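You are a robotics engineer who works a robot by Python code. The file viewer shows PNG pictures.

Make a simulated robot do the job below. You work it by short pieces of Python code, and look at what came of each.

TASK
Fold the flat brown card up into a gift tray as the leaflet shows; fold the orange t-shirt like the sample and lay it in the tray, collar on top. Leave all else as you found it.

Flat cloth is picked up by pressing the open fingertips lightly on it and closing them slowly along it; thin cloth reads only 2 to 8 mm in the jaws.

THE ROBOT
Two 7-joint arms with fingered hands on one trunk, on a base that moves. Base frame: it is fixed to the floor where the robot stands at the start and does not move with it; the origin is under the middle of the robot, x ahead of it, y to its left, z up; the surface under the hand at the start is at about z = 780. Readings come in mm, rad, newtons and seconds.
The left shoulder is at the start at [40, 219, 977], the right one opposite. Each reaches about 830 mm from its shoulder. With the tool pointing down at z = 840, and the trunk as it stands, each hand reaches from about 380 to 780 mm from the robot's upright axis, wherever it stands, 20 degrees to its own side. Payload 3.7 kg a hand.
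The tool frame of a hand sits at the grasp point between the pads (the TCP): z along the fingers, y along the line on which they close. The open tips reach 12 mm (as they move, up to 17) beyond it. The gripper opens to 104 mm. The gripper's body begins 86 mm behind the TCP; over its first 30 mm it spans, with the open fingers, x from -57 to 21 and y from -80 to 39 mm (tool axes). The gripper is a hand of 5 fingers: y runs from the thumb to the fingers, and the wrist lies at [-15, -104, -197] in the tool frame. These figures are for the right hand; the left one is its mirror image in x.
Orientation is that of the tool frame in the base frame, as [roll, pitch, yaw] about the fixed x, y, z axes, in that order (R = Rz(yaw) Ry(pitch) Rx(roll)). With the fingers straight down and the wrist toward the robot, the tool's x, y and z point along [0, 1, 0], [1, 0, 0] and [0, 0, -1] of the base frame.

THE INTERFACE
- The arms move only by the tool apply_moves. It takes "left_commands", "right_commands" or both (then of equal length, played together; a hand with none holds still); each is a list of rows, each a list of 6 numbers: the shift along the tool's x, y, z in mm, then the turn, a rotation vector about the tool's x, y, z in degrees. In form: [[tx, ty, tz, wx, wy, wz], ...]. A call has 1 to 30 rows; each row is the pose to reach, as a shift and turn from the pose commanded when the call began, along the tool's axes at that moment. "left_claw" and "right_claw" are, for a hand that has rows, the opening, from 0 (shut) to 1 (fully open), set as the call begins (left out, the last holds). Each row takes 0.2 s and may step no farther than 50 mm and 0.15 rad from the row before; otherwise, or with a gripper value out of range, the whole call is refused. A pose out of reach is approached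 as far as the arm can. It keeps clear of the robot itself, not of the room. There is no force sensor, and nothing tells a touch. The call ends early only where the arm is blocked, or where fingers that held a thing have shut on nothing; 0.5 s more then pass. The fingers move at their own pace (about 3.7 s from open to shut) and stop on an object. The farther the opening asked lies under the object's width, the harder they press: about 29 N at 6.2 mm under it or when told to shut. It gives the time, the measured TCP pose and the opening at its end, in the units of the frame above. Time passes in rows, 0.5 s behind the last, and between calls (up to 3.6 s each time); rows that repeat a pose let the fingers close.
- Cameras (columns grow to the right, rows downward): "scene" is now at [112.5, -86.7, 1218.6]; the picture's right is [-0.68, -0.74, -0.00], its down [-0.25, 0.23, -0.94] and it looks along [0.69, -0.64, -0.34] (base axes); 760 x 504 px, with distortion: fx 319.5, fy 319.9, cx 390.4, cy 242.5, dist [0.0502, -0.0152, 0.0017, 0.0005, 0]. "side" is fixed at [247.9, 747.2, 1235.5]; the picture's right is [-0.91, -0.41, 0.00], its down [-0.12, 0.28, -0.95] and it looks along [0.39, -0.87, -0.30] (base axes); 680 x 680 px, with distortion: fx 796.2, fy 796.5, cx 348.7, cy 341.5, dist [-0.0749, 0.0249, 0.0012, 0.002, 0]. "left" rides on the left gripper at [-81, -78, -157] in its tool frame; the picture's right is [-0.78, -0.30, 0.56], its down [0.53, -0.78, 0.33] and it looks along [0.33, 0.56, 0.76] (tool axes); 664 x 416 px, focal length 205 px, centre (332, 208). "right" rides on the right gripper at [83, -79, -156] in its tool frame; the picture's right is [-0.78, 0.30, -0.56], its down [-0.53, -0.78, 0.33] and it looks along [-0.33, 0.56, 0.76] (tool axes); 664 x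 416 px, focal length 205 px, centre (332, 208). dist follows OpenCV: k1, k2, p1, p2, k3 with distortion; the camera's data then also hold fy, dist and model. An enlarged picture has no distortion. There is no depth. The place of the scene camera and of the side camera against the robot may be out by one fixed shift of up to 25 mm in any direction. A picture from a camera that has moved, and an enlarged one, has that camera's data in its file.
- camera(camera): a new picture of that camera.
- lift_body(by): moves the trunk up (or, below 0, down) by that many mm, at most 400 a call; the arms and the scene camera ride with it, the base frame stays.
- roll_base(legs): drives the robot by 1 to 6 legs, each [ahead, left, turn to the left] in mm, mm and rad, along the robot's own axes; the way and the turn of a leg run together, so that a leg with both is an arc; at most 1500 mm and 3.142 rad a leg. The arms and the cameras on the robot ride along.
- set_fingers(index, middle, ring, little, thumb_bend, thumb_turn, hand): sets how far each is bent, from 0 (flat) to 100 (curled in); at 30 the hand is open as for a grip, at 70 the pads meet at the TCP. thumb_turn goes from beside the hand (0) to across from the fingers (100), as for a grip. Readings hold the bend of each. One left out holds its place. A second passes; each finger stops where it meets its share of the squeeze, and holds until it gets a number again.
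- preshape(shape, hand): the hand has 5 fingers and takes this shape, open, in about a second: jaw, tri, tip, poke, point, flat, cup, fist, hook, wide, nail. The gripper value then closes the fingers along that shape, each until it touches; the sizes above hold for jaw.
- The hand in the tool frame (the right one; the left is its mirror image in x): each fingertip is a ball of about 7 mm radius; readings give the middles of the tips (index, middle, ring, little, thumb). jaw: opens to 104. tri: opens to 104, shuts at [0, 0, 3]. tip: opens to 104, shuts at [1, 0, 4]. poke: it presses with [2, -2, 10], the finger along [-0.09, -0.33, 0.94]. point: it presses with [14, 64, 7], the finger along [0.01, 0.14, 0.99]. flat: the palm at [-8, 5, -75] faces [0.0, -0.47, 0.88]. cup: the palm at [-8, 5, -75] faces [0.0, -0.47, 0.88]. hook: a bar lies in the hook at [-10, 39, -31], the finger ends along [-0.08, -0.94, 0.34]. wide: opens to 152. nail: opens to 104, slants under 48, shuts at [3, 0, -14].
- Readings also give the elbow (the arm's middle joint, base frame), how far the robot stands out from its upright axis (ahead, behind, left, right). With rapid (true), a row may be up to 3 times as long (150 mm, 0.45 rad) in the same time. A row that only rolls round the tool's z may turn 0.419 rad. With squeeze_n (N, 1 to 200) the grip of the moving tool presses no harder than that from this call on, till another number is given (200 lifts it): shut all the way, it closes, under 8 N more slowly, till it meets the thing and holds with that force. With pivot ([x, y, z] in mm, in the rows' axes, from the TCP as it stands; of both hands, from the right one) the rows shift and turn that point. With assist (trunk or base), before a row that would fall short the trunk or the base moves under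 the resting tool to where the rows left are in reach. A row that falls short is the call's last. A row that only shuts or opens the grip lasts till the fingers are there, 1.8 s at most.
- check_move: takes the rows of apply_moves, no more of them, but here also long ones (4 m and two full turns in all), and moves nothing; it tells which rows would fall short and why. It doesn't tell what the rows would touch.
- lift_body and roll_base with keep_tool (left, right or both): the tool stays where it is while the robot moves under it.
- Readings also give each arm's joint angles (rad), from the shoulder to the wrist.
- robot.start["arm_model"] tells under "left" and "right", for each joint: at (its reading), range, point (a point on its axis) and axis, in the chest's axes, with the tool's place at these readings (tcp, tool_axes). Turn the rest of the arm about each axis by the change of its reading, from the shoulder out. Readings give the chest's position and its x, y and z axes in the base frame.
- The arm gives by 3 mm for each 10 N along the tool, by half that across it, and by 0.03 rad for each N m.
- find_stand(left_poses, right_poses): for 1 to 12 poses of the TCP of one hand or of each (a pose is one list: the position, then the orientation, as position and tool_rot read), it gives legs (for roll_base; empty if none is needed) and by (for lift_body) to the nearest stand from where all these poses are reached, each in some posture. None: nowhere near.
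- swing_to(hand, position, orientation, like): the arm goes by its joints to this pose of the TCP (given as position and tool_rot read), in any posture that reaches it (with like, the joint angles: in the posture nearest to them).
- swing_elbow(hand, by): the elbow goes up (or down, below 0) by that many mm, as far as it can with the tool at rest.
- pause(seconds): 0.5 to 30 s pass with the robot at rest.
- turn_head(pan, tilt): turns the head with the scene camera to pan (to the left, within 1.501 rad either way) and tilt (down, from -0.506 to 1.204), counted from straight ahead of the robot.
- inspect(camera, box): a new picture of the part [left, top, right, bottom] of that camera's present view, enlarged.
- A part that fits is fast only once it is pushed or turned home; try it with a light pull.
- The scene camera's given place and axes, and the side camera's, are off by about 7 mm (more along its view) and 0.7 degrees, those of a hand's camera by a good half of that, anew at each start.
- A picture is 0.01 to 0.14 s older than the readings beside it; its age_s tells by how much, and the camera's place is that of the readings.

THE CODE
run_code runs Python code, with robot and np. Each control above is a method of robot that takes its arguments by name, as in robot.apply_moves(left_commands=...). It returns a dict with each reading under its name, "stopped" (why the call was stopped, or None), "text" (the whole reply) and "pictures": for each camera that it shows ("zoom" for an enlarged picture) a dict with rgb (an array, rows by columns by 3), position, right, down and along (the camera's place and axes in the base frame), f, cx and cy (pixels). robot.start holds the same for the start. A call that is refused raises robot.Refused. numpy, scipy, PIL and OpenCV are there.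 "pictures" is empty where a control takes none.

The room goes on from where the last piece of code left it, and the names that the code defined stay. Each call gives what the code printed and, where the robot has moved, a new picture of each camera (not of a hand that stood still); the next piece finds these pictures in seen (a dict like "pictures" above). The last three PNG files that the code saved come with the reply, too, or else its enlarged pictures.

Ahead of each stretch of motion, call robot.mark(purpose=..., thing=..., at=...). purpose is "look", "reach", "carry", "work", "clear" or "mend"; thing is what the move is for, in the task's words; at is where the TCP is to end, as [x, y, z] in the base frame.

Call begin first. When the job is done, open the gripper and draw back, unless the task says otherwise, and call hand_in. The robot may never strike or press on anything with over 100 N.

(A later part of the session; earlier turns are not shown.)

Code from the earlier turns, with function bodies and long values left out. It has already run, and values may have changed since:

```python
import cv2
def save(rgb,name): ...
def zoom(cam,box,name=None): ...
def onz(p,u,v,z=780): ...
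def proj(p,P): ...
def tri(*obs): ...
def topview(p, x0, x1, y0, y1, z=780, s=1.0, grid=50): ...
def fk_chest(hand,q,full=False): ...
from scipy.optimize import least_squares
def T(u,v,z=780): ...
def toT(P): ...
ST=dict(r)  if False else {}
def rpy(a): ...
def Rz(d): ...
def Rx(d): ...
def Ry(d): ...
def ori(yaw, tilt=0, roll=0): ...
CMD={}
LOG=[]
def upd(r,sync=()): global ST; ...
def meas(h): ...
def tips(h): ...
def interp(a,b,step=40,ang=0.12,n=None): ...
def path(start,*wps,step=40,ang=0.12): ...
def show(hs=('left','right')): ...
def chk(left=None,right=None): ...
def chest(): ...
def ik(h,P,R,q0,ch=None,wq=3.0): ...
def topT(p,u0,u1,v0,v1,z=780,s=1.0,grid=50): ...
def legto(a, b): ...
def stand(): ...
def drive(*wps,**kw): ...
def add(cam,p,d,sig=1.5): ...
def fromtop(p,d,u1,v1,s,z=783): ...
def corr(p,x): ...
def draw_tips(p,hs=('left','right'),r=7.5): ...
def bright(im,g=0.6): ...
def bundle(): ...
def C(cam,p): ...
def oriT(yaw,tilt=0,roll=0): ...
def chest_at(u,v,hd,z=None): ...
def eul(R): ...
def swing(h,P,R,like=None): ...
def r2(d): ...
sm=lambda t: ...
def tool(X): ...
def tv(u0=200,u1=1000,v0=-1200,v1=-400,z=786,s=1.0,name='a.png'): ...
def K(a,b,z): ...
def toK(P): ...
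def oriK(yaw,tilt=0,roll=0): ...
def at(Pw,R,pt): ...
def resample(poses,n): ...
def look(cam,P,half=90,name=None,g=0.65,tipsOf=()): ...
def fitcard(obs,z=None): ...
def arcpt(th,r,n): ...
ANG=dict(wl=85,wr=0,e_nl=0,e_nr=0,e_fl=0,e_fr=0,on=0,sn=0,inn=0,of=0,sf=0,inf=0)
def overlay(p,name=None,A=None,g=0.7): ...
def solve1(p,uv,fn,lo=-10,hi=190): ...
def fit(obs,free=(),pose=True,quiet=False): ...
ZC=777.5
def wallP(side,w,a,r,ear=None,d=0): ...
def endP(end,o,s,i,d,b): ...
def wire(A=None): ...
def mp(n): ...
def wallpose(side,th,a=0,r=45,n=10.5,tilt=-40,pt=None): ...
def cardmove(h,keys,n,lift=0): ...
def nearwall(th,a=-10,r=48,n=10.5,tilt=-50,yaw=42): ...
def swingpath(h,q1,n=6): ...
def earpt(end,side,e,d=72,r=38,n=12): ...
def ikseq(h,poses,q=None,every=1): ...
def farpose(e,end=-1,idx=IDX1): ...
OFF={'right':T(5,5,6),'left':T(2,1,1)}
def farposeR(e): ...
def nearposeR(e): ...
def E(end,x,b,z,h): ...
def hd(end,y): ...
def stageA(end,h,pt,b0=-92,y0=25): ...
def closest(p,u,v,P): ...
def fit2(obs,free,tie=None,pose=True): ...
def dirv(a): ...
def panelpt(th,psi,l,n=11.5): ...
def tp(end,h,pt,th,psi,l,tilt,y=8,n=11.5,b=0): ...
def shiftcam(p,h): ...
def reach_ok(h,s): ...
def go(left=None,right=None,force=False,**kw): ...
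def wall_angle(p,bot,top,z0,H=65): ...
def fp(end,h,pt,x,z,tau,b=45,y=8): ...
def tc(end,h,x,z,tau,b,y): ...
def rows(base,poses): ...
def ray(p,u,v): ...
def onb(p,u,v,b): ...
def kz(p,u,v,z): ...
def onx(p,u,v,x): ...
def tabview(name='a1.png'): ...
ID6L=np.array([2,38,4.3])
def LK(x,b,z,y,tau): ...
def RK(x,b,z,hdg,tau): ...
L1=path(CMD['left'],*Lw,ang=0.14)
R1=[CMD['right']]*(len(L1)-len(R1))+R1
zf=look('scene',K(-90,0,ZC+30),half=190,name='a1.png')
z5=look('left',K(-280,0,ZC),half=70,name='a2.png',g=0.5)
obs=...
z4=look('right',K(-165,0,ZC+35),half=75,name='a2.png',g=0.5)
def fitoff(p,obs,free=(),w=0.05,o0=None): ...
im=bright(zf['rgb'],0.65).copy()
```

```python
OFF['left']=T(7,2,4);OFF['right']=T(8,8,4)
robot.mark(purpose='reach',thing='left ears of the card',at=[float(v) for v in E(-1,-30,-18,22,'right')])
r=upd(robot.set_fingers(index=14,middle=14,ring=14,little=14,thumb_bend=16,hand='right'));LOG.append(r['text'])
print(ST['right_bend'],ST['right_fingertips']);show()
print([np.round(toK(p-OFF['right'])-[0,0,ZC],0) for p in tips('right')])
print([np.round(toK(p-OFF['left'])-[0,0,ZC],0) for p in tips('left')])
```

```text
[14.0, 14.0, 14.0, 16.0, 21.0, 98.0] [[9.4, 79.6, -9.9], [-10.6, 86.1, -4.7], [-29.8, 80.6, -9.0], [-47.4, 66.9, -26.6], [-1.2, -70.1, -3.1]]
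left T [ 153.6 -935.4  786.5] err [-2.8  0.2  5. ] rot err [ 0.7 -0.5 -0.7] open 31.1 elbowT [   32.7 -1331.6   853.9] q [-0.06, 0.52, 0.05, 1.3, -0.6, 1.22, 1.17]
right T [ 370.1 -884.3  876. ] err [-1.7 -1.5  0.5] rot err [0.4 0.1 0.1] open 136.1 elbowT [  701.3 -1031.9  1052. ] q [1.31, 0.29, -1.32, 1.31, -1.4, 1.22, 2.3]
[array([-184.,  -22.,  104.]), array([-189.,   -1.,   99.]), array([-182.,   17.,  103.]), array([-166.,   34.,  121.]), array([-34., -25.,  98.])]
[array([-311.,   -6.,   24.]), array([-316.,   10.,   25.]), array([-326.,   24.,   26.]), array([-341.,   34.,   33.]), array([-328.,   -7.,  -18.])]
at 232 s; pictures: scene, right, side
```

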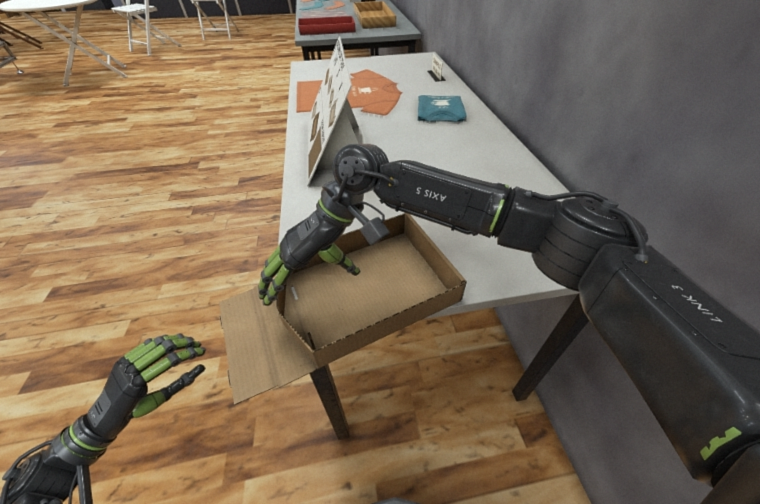

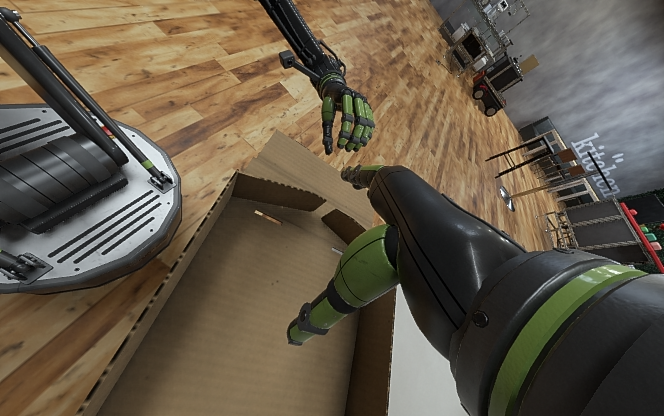

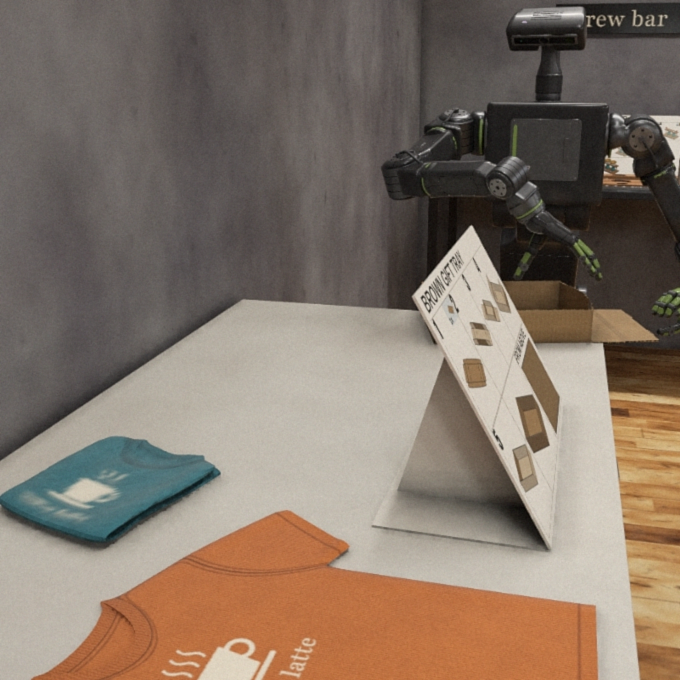

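```python
MT=np.array([-10.6,86.1,-4.7])
def RT(x,b,z,hdg=177,tau=0): return at(E(-1,x,b,z,'right'),oriK(hdg,-tau),MT)
R2=path(CMD['right'],RT(68,-5,80,176)+(22,),RT(72,-7,22,177)+(20,))
L2=path(CMD['left'],LK(121,-5,-4,22,70)+(12,));print(len(R2),len(L2))
robot.mark(purpose='reach',thing='left end flap of the card',at=[float(v) for v in L2[-1][0]])
r=go(L2,R2)
print([np.round(toK(p-OFF['left'])-[0,0,ZC],0) for p in tips('left')])
z5=look('left',K(-275,0,ZC),half=60,name='a2.png',g=0.5)
zf=look('scene',K(-150,0,ZC+30),half=140,name='a1.png')
```

```text
5 5
left T [ 203.3 -921.7  782.4] err [-3.1 -0.3  4.9] rot err [ 0.7 -0.6 -0.6] open 31.1 elbowT [   53.2 -1324.8   842.9] q [-0.03, 0.46, -0.02, 1.35, -0.64, 1.12, 1.15]
right T [ 340.3 -896.3  798.9] err [-1.  -1.2  0.1] rot err [0.4 0.  0.3] open 136.3 elbowT [  673.  -1038.3  1014.9] q [1.19, 0.2, -1.38, 1.21, -1.46, 1.12, 2.21]
[array([-260.,   -6.,   20.]), array([-264.,   10.,   21.]), array([-275.,   23.,   22.]), array([-290.,   34.,   29.]), array([-277.,   -7.,  -22.])]
at 234 s; pictures: scene, right, left, side, a2.png, a1.png
```

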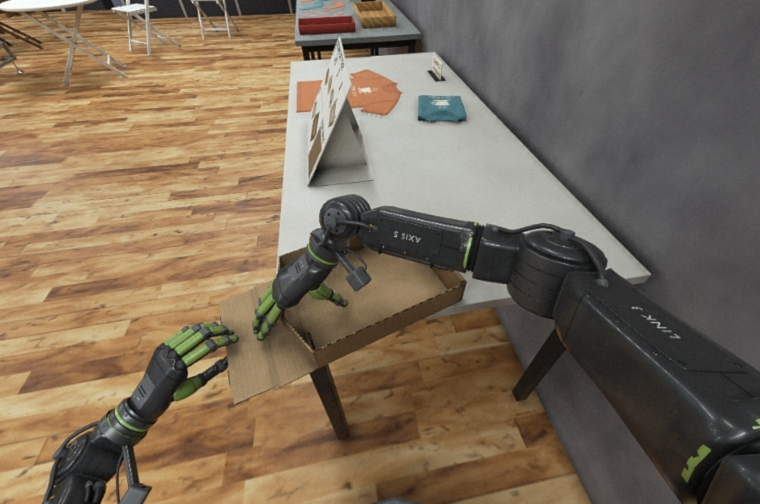

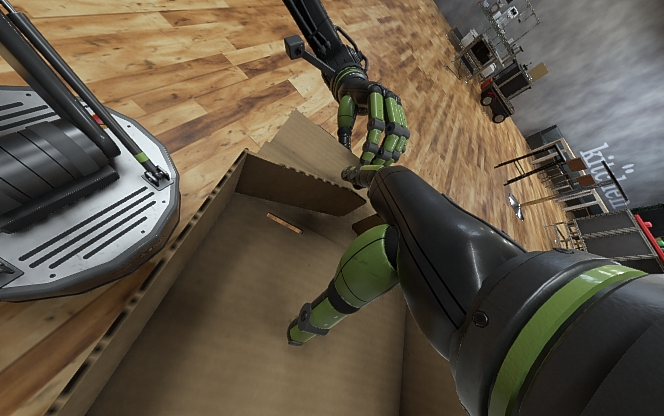

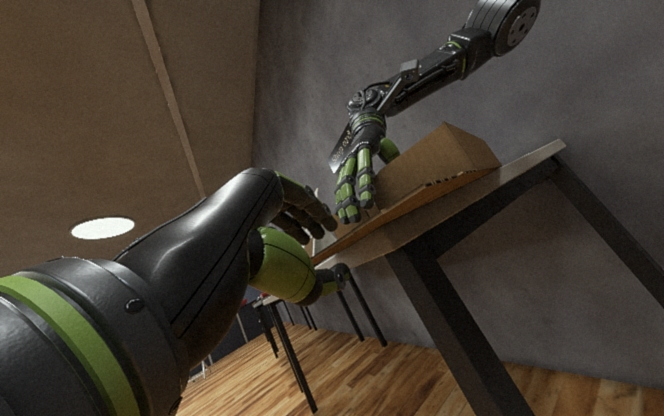

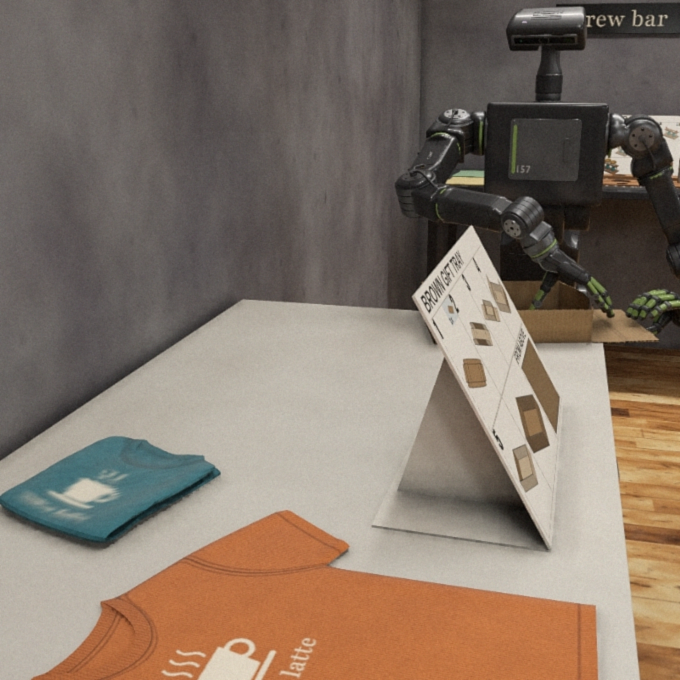

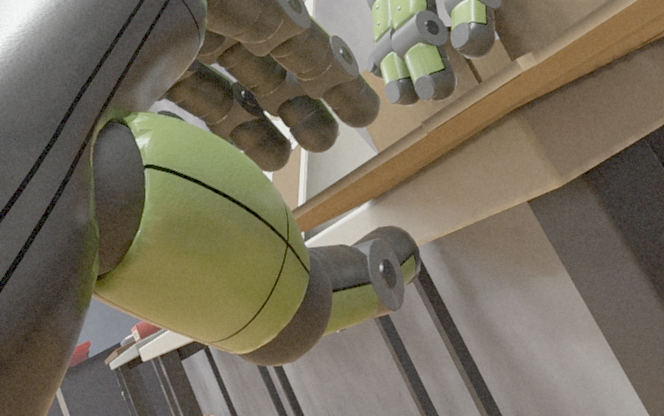

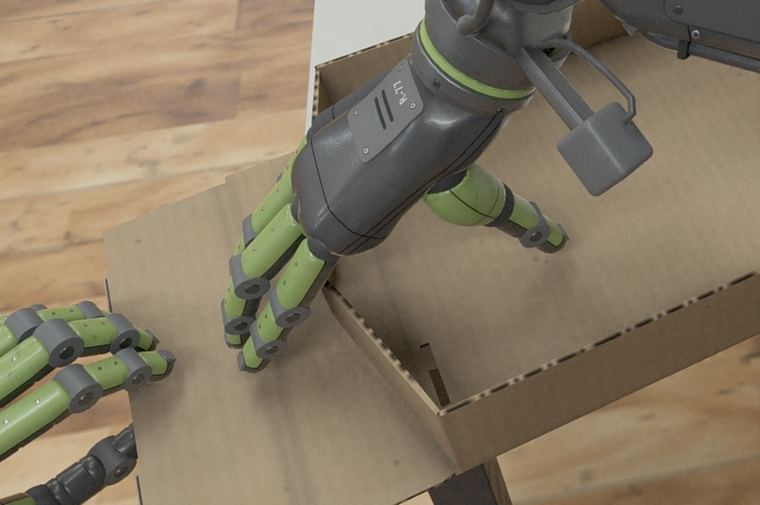

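```python
R3=[CMD['right']]*5+path(CMD['right'],RT(20,-7,22)+(14,),RT(-38,-7,21)+(14,),RT(-41,-7,11)+(10,),RT(-41,-7,0.5)+(5.5,))
L3=[LK(119,-5,-4,22,70)]
print(len(R3))
robot.mark(purpose='work',thing='left ears of the card',at=[float(v) for v in R3[-1][0]])
r=go(L3,R3,lc=0.0,squeeze_n=14)
print([np.round(toK(p-OFF['right'])-[0,0,ZC],0) for p in tips('right')])
zf=look('scene',K(-100,0,ZC+30),half=170,name='a1.png')
z5=look('left',K(-120,0,ZC+30),half=90,name='a2.png',g=0.5)
```

```text
18
left T [ 206.  -921.3  783.3] err [-2.3 -0.5  5.8] rot err [ 0.4 -0.4 -0.4] open 0.6 elbowT [   54.3 -1323.2   842. ] q [-0.03, 0.45, -0.02, 1.34, -0.64, 1.12, 1.14]
right T [ 449.  -865.2  785.6] err [-1.  -1.   8.3] rot err [ 0.1 -0.4  0. ] open 137.3 elbowT [  734.  -1054.6  1011.9] q [1.16, 0.4, -1.32, 1.18, -1.37, 1.2, 1.96]
[array([-103.,  -28.,   13.]), array([-108.,   -8.,    9.]), array([-102.,   11.,   13.]), array([-89.,  28.,  32.]), array([ 48., -24.,   8.])]
at 238 s; pictures: scene, right, left, side, a1.png, a2.png
```

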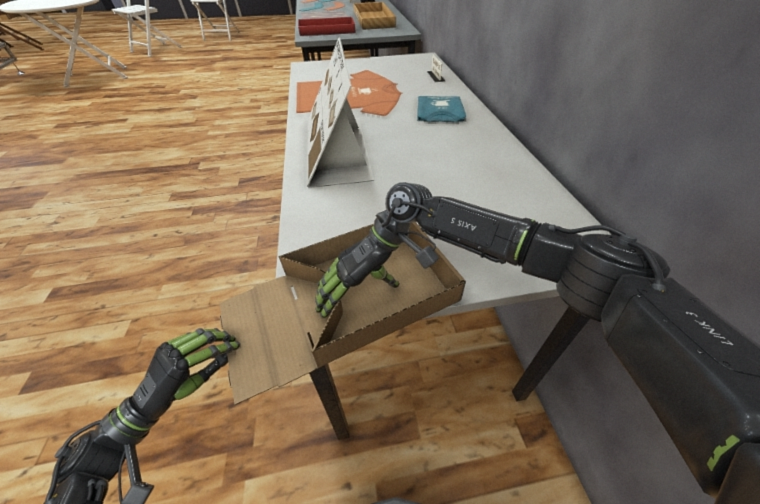

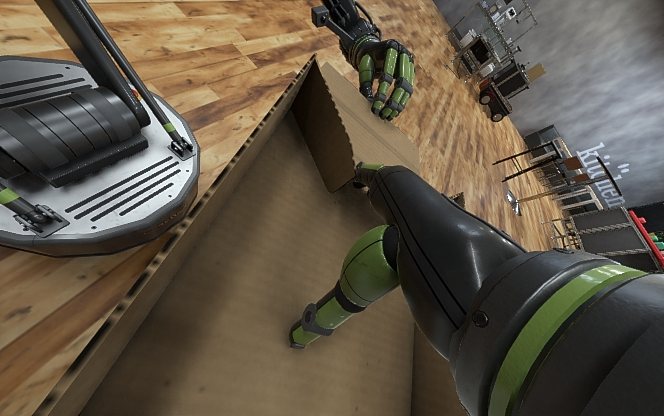

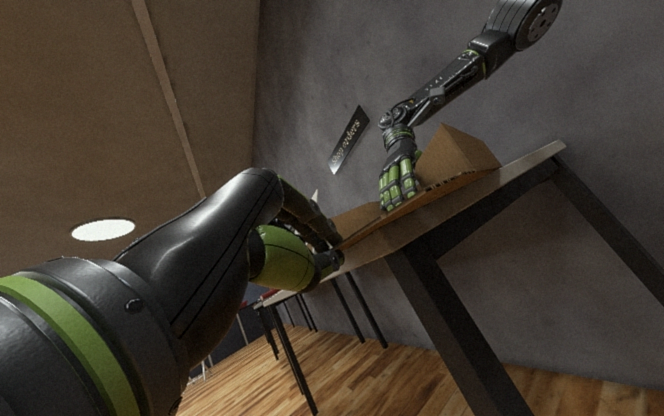

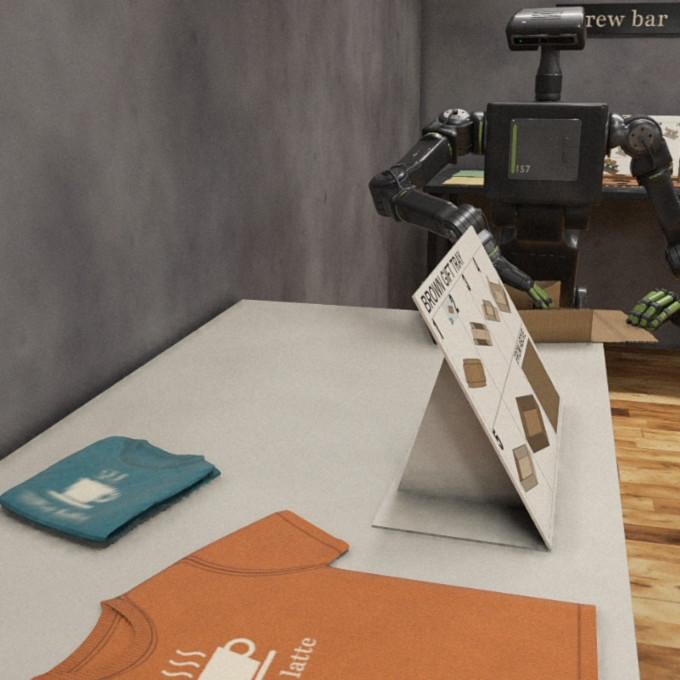

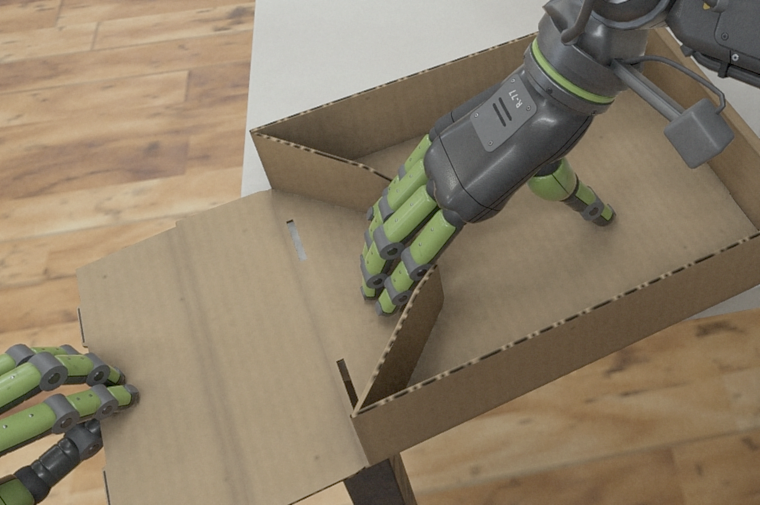

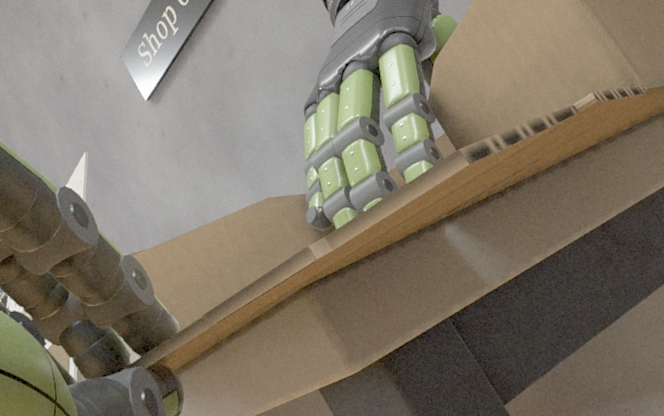

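```python
def LF(x,z,tau,y,b=5): return fp(-1,'left',ID6L,x,z,tau,b,y)
def pol(R,a): return R*np.cos(np.radians(a)),R*np.sin(np.radians(a))
Lw=[LK(121,-5,-4,22,70)+(1.1,),LK(150,-6,-5,22,69)+(15,),LF(157,12,68,22)+(20,),LF(155,-22,66,22)+(18,),LF(140,-33,65,22)+(16,),LF(*pol(128,-14),65,22)+(14,)]
for ang,tau,y,Rr in [(0,63,20,125),(15,60,18,123),(30,56,15,122),(45,52,12,121),(57,50,10,121)]:
    Lw.append(LF(*pol(Rr,ang),tau,y)+(17,))
L4=path(CMD['left'],*Lw);print(len(L4))
robot.mark(purpose='work',thing='left end wall of the card',at=[float(v) for v in L4[-1][0]])
r=go(L4,None,lc=0.6,squeeze_n=200)
print([np.round(toK(p-OFF['left'])-[-148,0,ZC],0) for p in tips('left')])
zf=look('scene',K(-100,0,ZC+30),half=170,name='a1.png')
z5=look('left',K(-220,0,ZC+100),half=70,name='a2.png',g=0.5)
```

```text
22
left T [ 229.3 -909.8  861.4] err [-3.2  0.8  4.8] rot err [ 0.6 -0.8 -0.5] open 62.8 elbowT [  -30.5 -1278.5   908.1] q [0.17, 0.79, -0.26, 1.67, -0.89, 0.89, 1.71]
[array([-66.,  -1., 108.]), array([-70.,  16., 106.]), array([-75.,  32., 109.]), array([-86.,  46., 117.]), array([-119.,   -5.,   48.])]
at 242 s; pictures: scene, right, left, side, a1.png, a2.png
```

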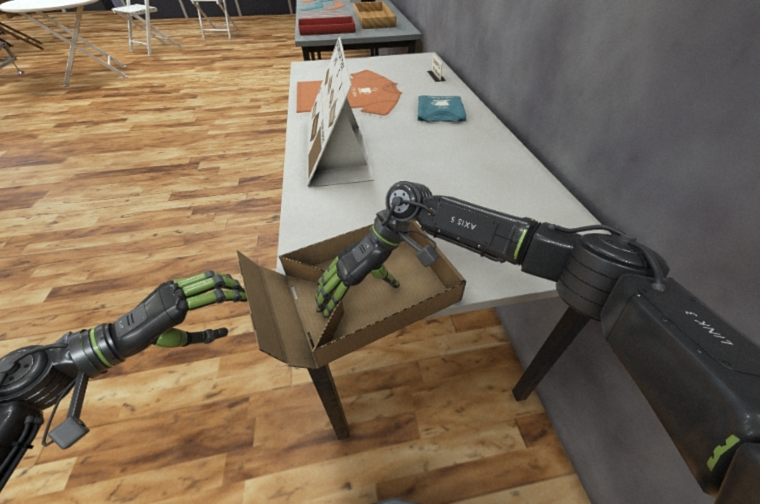

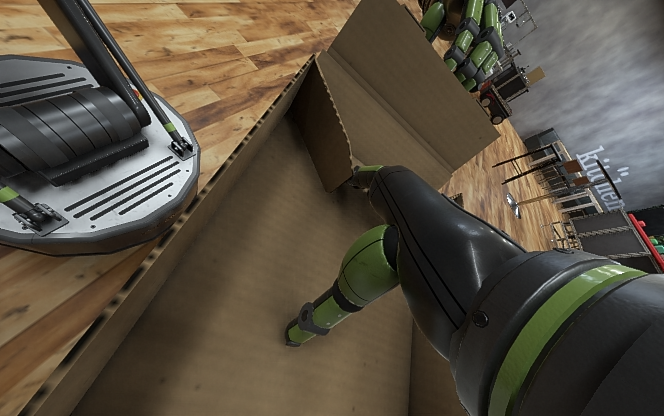

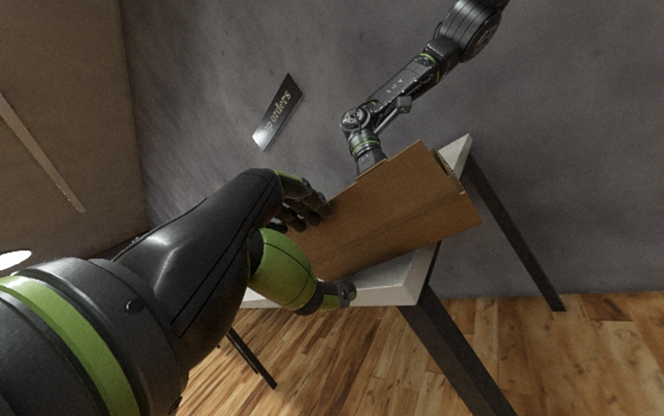

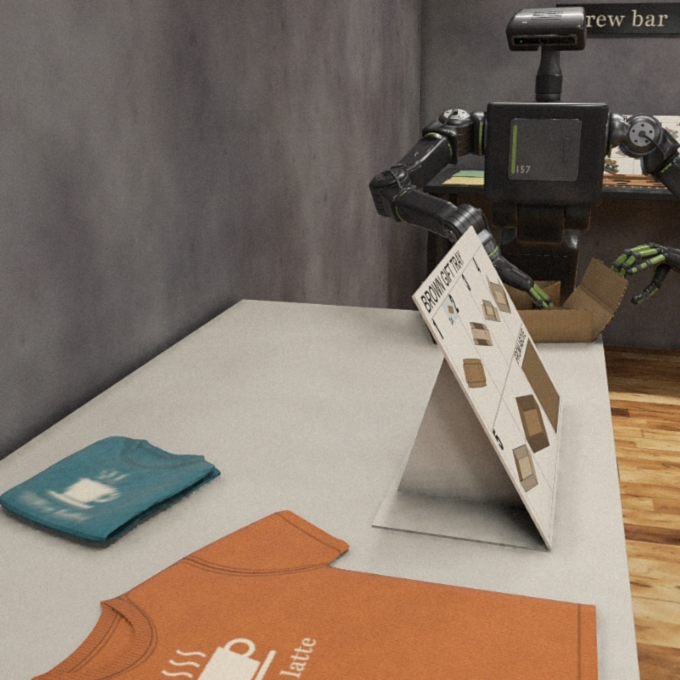

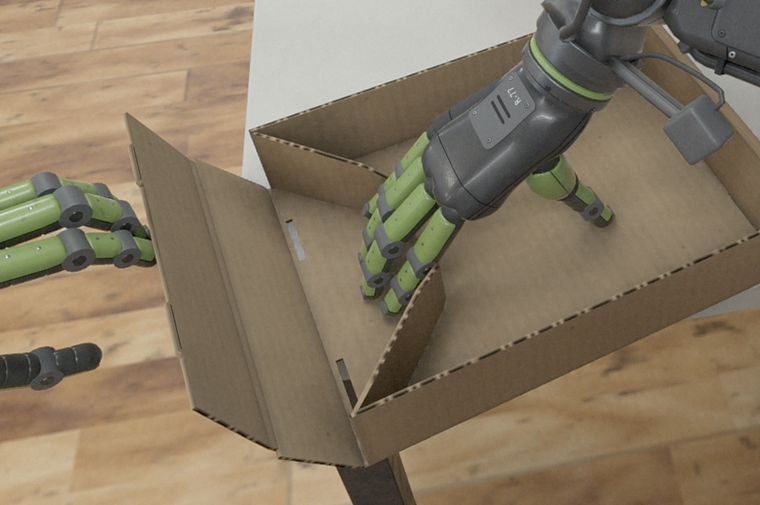

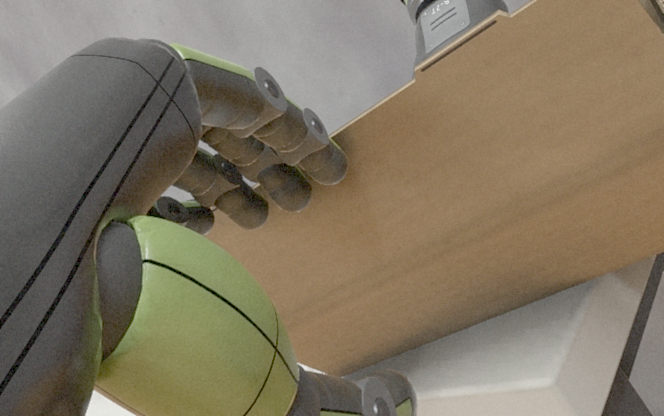

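```python
CO=T(2.5,-0.5,-3.5)
def LFc(x,z,tau,y,b=5):
    P,R=LF(x,z,tau,y,b);return (P+CO,R)
Lw=[LFc(x,z,t,y)+(14,) for x,z,t,y in [(48,111,50,10),(28,118,50,9),(6,120,50,8),(-13,118,50,7),(-27,113,48,6)]]
for psi,tau in[(55,45),(67,39),(79,32),(86,28)]:
    x,z=panelpt(90,psi,47);Lw.append(LFc(x+2,z,tau,5)+(10,))
L5=path(CMD['left'],*Lw);print(len(L5))
robot.mark(purpose='work',thing='left end wall of the card',at=[float(v) for v in L5[-1][0]])
r=go(L5,None)
print([np.round(toK(p-OFF['left'])-[-148,0,ZC],0) for p in tips('left')])
zf=look('scene',K(-100,0,ZC+30),half=170,name='a1.png')
z4=look('right',K(-100,-30,ZC+40),half=90,name='a2.png',g=0.5)
```

```text
14
left T [ 334.8 -880.3  855.1] err [-2.1  0.   5.3] rot err [ 0.3 -0.6 -0.3] open 62.4 elbowT [  -11.1 -1169.1   949.1] q [0.69, 0.74, -0.8, 1.71, -1.46, 0.79, 2.36]
[array([51., -3., 88.]), array([49., 14., 89.]), array([46., 30., 91.]), array([ 40.,  45., 102.]), array([-20.,  -4.,  53.])]
at 246 s; pictures: scene, left, side, a1.png, a2.png
```

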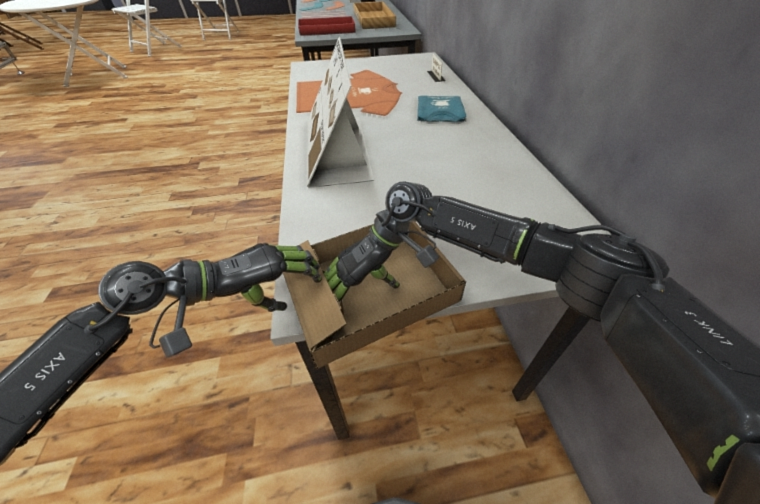

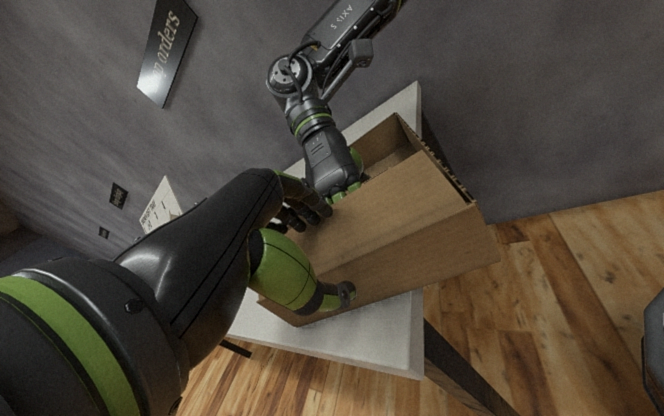

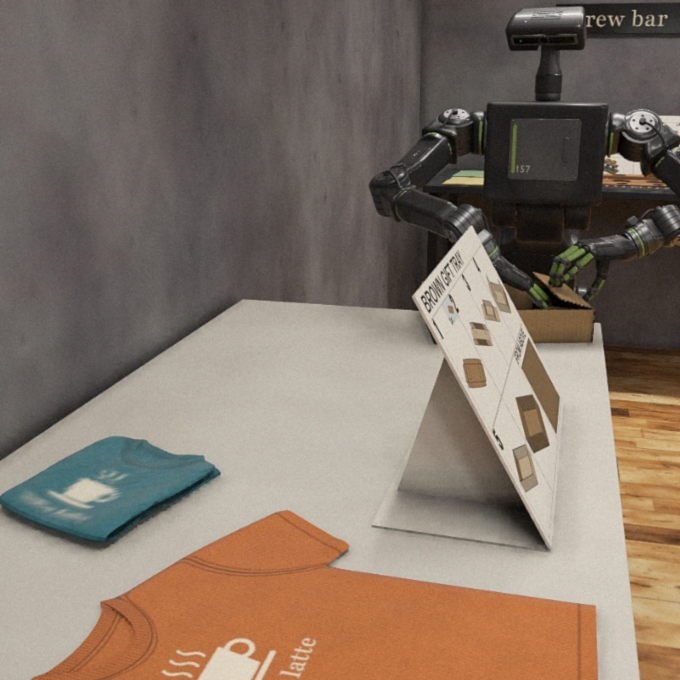

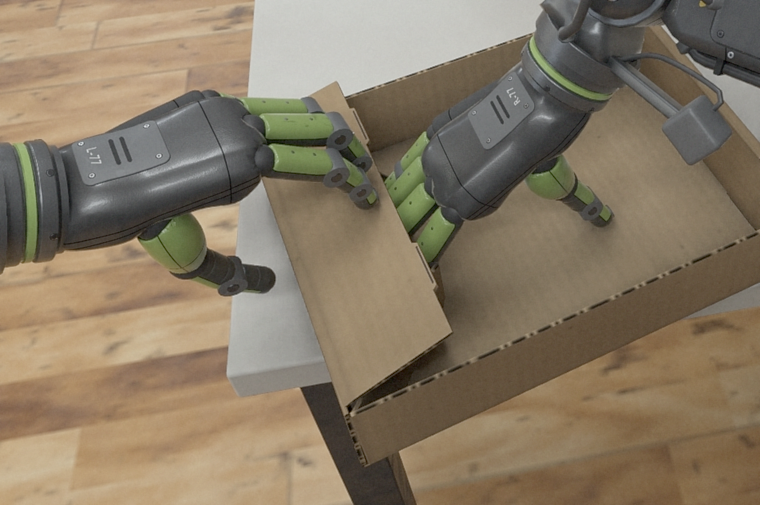

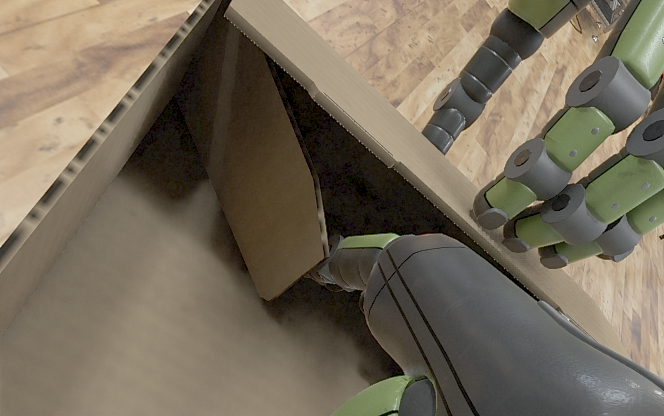

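```python
obs=[(zf,'WC_nr',351,415),(zf,'BC_nr',367,465),(zf,'IC_nr',452,333),(zf,'IC_nl',335,83),(zf,'OC_nr',346,408),(zf,'TB_nr',426,266)]
ANG.update(on=90,sn=40,inn=40)
fit2(obs,['on','sn'],{'inn':'sn'},pose=False)
print(toK(mp('IC_nr'))-[-148,0,ZC])
z4=look('right',K(-82,-10,ZC+85),half=35,name='a2.png',g=0.5)
z6=look('side',K(-90,0,ZC+70),half=90,name='a3.png',g=0.6)
```

```text
card [ 456.7 -845. ] 15.9 {'on': 87.9, 'sn': 40.1} res [0.4 1.6 0.8 0.8 2.3 0.4]
[  64.  -107.5   84.7]
at 246 s; pictures: a2.png, a3.png
```

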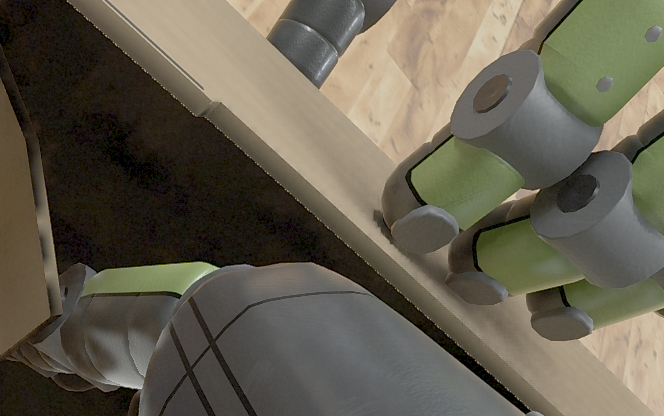

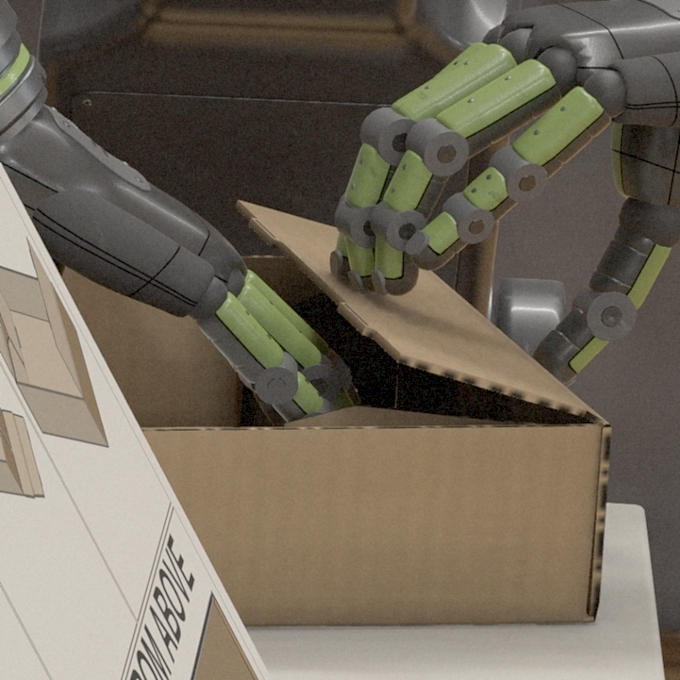

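```python
x,z=panelpt(90,92,47)
L6=path(CMD['left'],LFc(x+2,z,26,5)+(3,))
R6=path(CMD['right'],RT(-41,-7,10)+(5,),RT(-52,-7,16)+(13,),RT(-104,-7,16)+(18,),RT(-108,-7,10)+(10,),RT(-108,-7,1.5)+(5,));print(len(L6),len(R6))
robot.mark(purpose='work',thing='left ears of the card',at=[float(v) for v in R6[-1][0]])
r=go(L6,R6)
z4=look('right',K(-130,-30,ZC+25),half=75,name='a2.png',g=0.35)
z6=look('side',K(-90,0,ZC+70),half=90,name='a3.png',g=0.6)
```

```text
2 9
left T [ 335.  -880.3  851.7] err [-3.  -0.2  5.8] rot err [ 0.3 -0.6 -0.2] open 62.2 elbowT [   -9.3 -1164.4   951.2] q [0.72, 0.73, -0.82, 1.71, -1.49, 0.81, 2.4]
right T [ 512.5 -846.3  788.2] err [-1.9 -0.5  9.9] rot err [ 1.  -0.4 -0. ] open 129.8 elbowT [  757.1 -1062.3  1015.8] q [1.16, 0.47, -1.27, 1.1, -1.34, 1.29, 1.83]
at 248 s; pictures: scene, right, left, side, a2.png, a3.png
```

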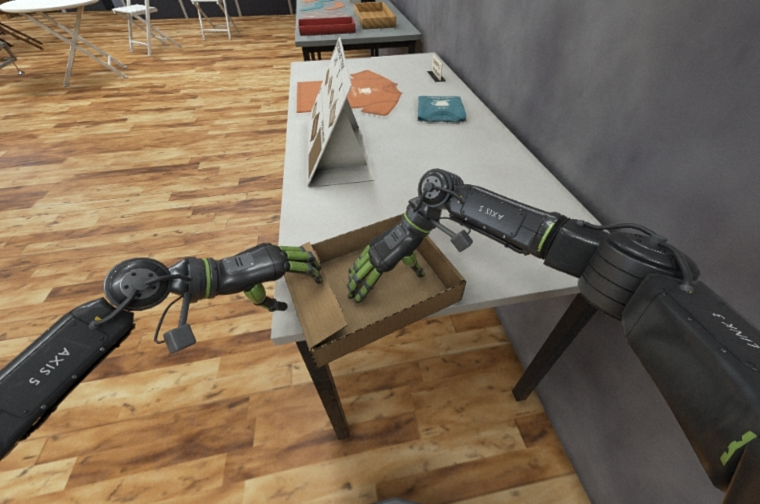

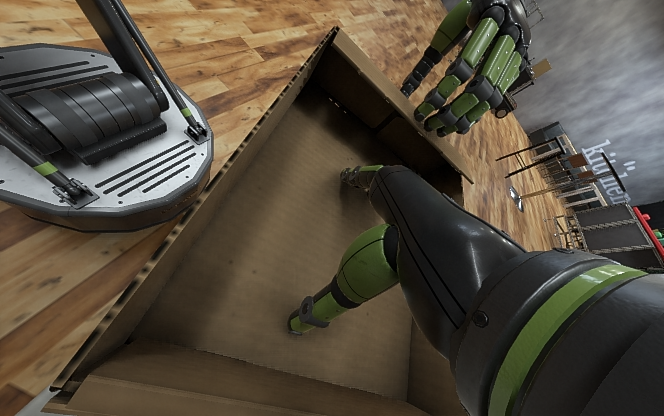

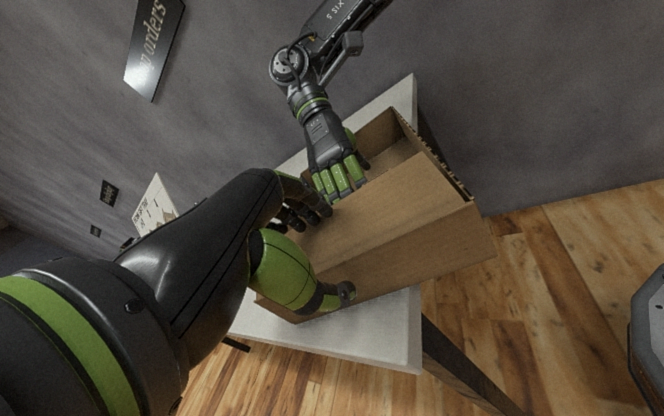

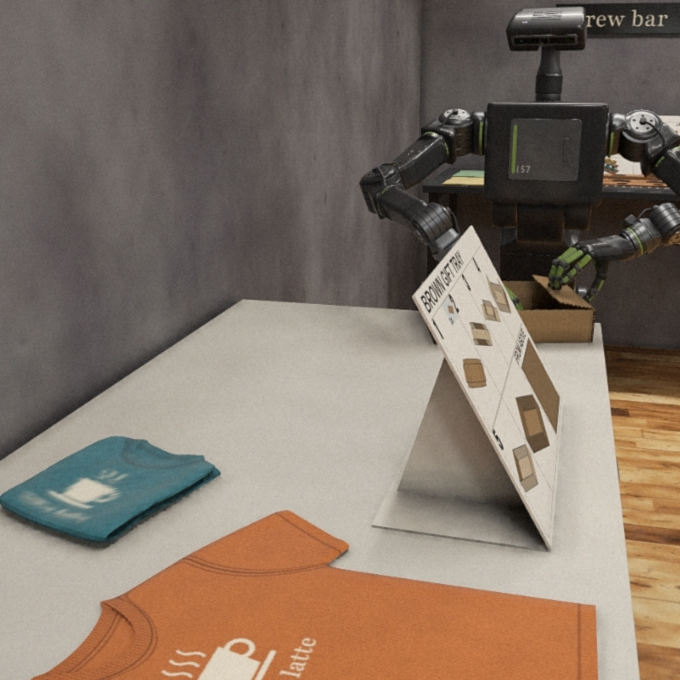

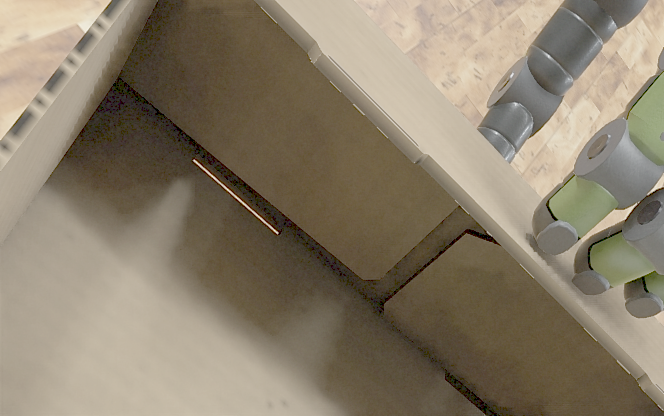

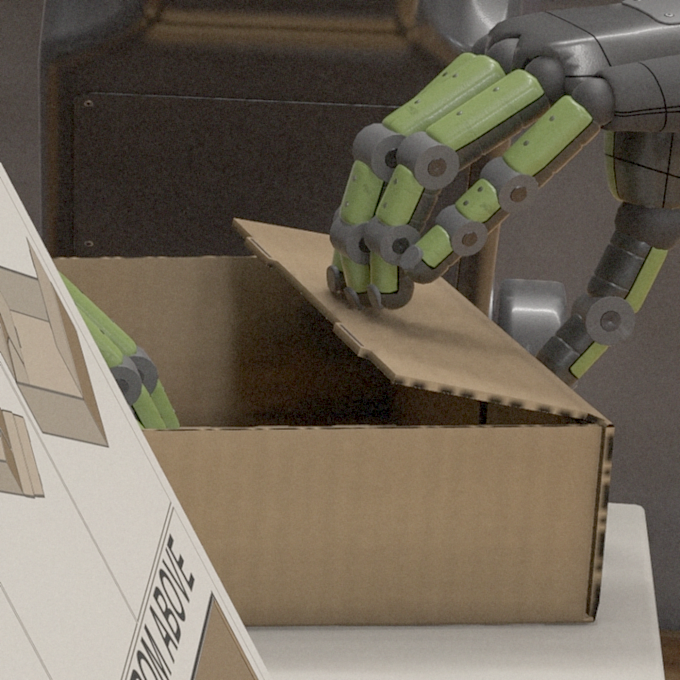

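```python
IXL=np.array([-6,30.5,3.7])
def LI(x,z,tau,y=3,pt=IXL,b=-3):
    P,R=at(E(-1,x,b,z,'left'),oriK(y,-tau),pt);return (P+CO,R)
L7=[LI(-54,77,24,5,np.array([-6,36.5,3.7])),LI(-56,71,22,5,np.array([-6,34,3.7])),LI(-57,65,19,4,np.array([-6,31.5,3.7]))]
L7+=path(L7[-1],*[LI(x,z,t)+(7,) for x,z,t in [(-56,54,14),(-51,41,8),(-43,29,2),(-35,21,-3),(-29,15.5,-6)]]);print(len(L7))
robot.mark(purpose='work',thing='inner wall of the left end',at=[float(v) for v in L7[-1][0]])
r=go(L7,None,lc=0.45)
print([np.round(toK(p-OFF['left'])-[-148,0,ZC],0) for p in tips('left')],ST['left_bend'])
def tabviewL(name='a1.png',b=-60):
    z4=look('right',K(-138,b,ZC+3),half=22);save(bright(z4['rgb'],0.45),name);return z4
z4=tabviewL()
zf=look('scene',K(-100,0,ZC+30),half=130,name='a2.png')
z6=look('side',K(-120,0,ZC+50),half=90,name='a3.png',g=0.6)
```

```text
12
left T [ 321.7 -883.2  806.8] err [-0.5 -0.3  6.4] rot err [ 0.2 -0.6  0.2] open 47.7 elbowT [   29.8 -1098.9   988. ] q [1.0, 0.59, -1.1, 1.59, -1.82, 1.2, 2.73]
[array([32., -5., 17.]), array([31., 12., 18.]), array([30., 29., 21.]), array([32., 44., 33.]), array([-31.,  -1.,  26.])] [51.0, 51.0, 51.0, 52.0, 52.0, 100.0]
at 251 s; pictures: scene, right, left, side, a1.png, a2.png, a3.png
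```

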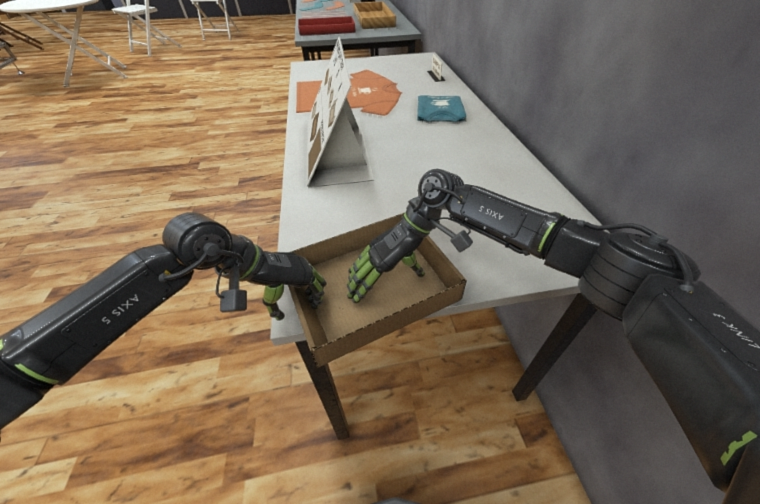

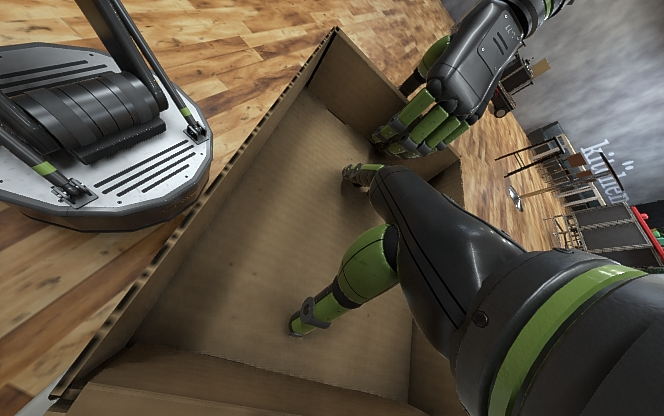

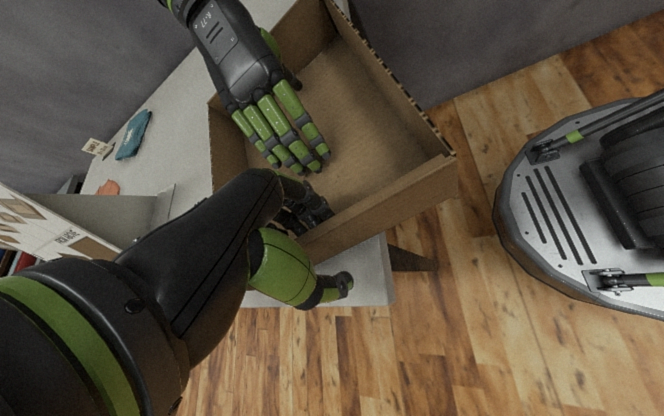

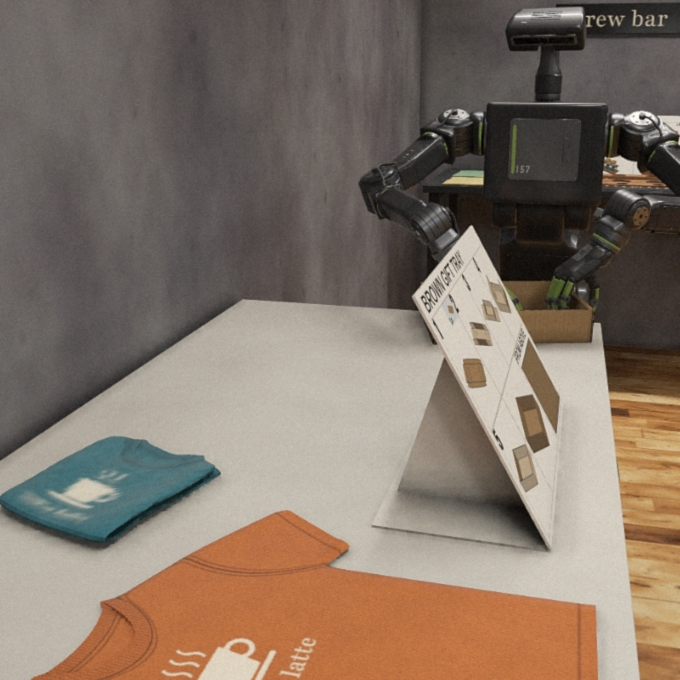

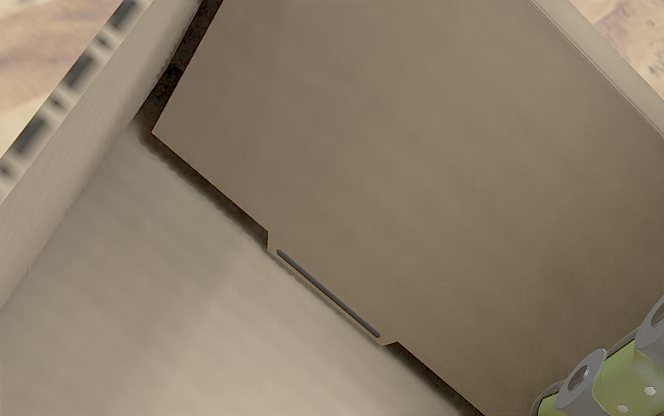

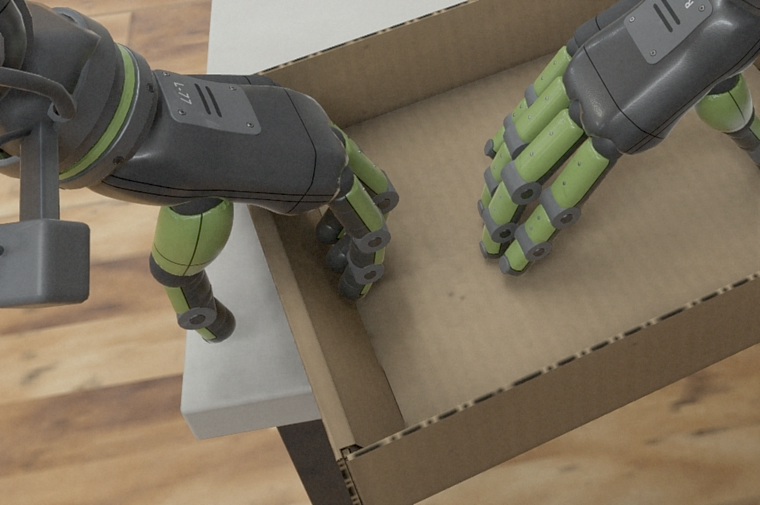

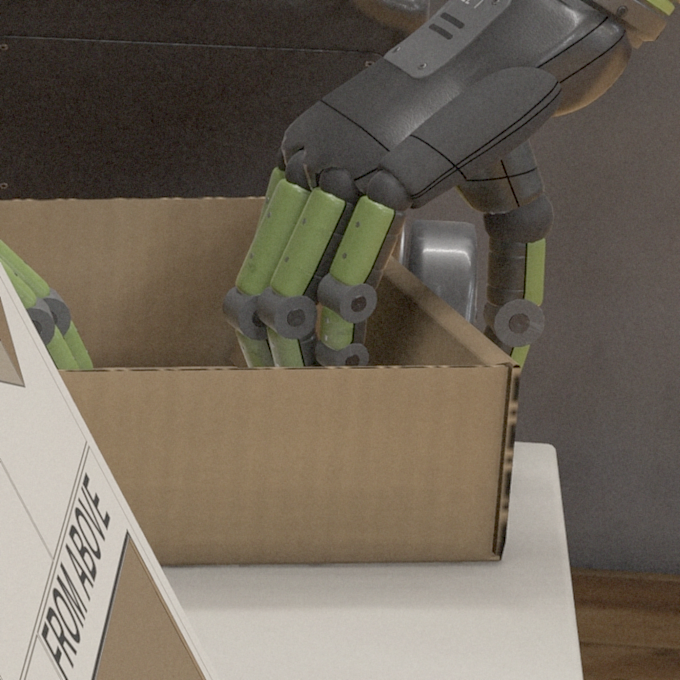

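```python
robot.mark(purpose='work',thing='inner wall of the left end',at=[float(v) for v in CMD['left'][0]])
r=upd(robot.set_fingers(index=72,middle=72,ring=71,thumb_bend=77,hand='left'));LOG.append(r['text'])
show(['left'])
print([np.round(toK(p-OFF['left'])-[-148,0,ZC],0) for p in tips('left')],ST['left_bend'],ST['left_fingertips'])
P0,R0_=CMD['left']
pt=np.array([0,-11,3.]);Pw=P0+R0_@pt
L8=[at(Pw+[0,0,dz],R0_@Rx(-t),pt) for dz,t in [(0.7,2),(1.4,4),(2,6),(2,8),(2,10),(2,12),(2,14),(2,16),(2,18),(2,19.5),(2,19.5),(2,19.5)]]
r=go(L8,None)
show(['right'])
print([np.round(toK(p-OFF['left'])-[-148,0,ZC],0) for p in tips('left')],ST['left_bend'],ST['left_fingertips'])
z4=tabviewL()
zf=look('scene',K(-100,0,ZC+30),half=130,name='a2.png')
z6=look('side',K(-120,0,ZC+50),half=90,name='a3.png',g=0.6)
```

```text
left T [ 321.5 -884.4  808.4] err [-0.7 -1.5  8. ] rot err [-0.1 -0.3  1.1] open 20.2 elbowT [   30. -1100.   988.] q [1.0, 0.59, -1.1, 1.59, -1.81, 1.2, 2.71]
[array([28., -5., 19.]), array([29., 11., 18.]), array([27., 34., 20.]), array([31., 44., 35.]), array([-7., -3., 24.])] [52.0, 51.0, 52.0, 52.0, 75.0, 100.0] [[-4.8, 28.8, 5.5], [11.5, 30.1, 6.2], [33.7, 28.5, 3.5], [44.0, 31.9, -11.5], [-1.5, -6.2, 3.3]]
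left T [ 317.8 -885.3  808. ] err [-3.2 -2.   2. ] rot err [ 0.9 -1.3  0.8] open 16.8 elbowT [   -3.3 -1146.3   962.2] q [0.81, 0.71, -0.94, 1.63, -1.6, 0.95, 2.45]
right T [ 513.4 -845.4  787.7] err [-1.   0.4  9.4] rot err [ 0.8 -0.5  0. ] open 133.6 elbowT [  758.1 -1062.6  1016. ] q [1.15, 0.48, -1.26, 1.11, -1.34, 1.29, 1.83]
[array([25., -7., 28.]), array([27., 12., 26.]), array([26., 35., 29.]), array([23., 46., 44.]), array([-5., -2., 24.])] [52.0, 51.0, 51.0, 52.0, 75.0, 100.0] [[-6.9, 28.1, 4.5], [11.9, 30.1, 6.8], [34.4, 30.5, 4.0], [45.5, 32.0, -11.8], [-1.1, -2.1, 2.5]]
at 254 s; pictures: scene, left, side, a1.png, a2.png, a3.png
```

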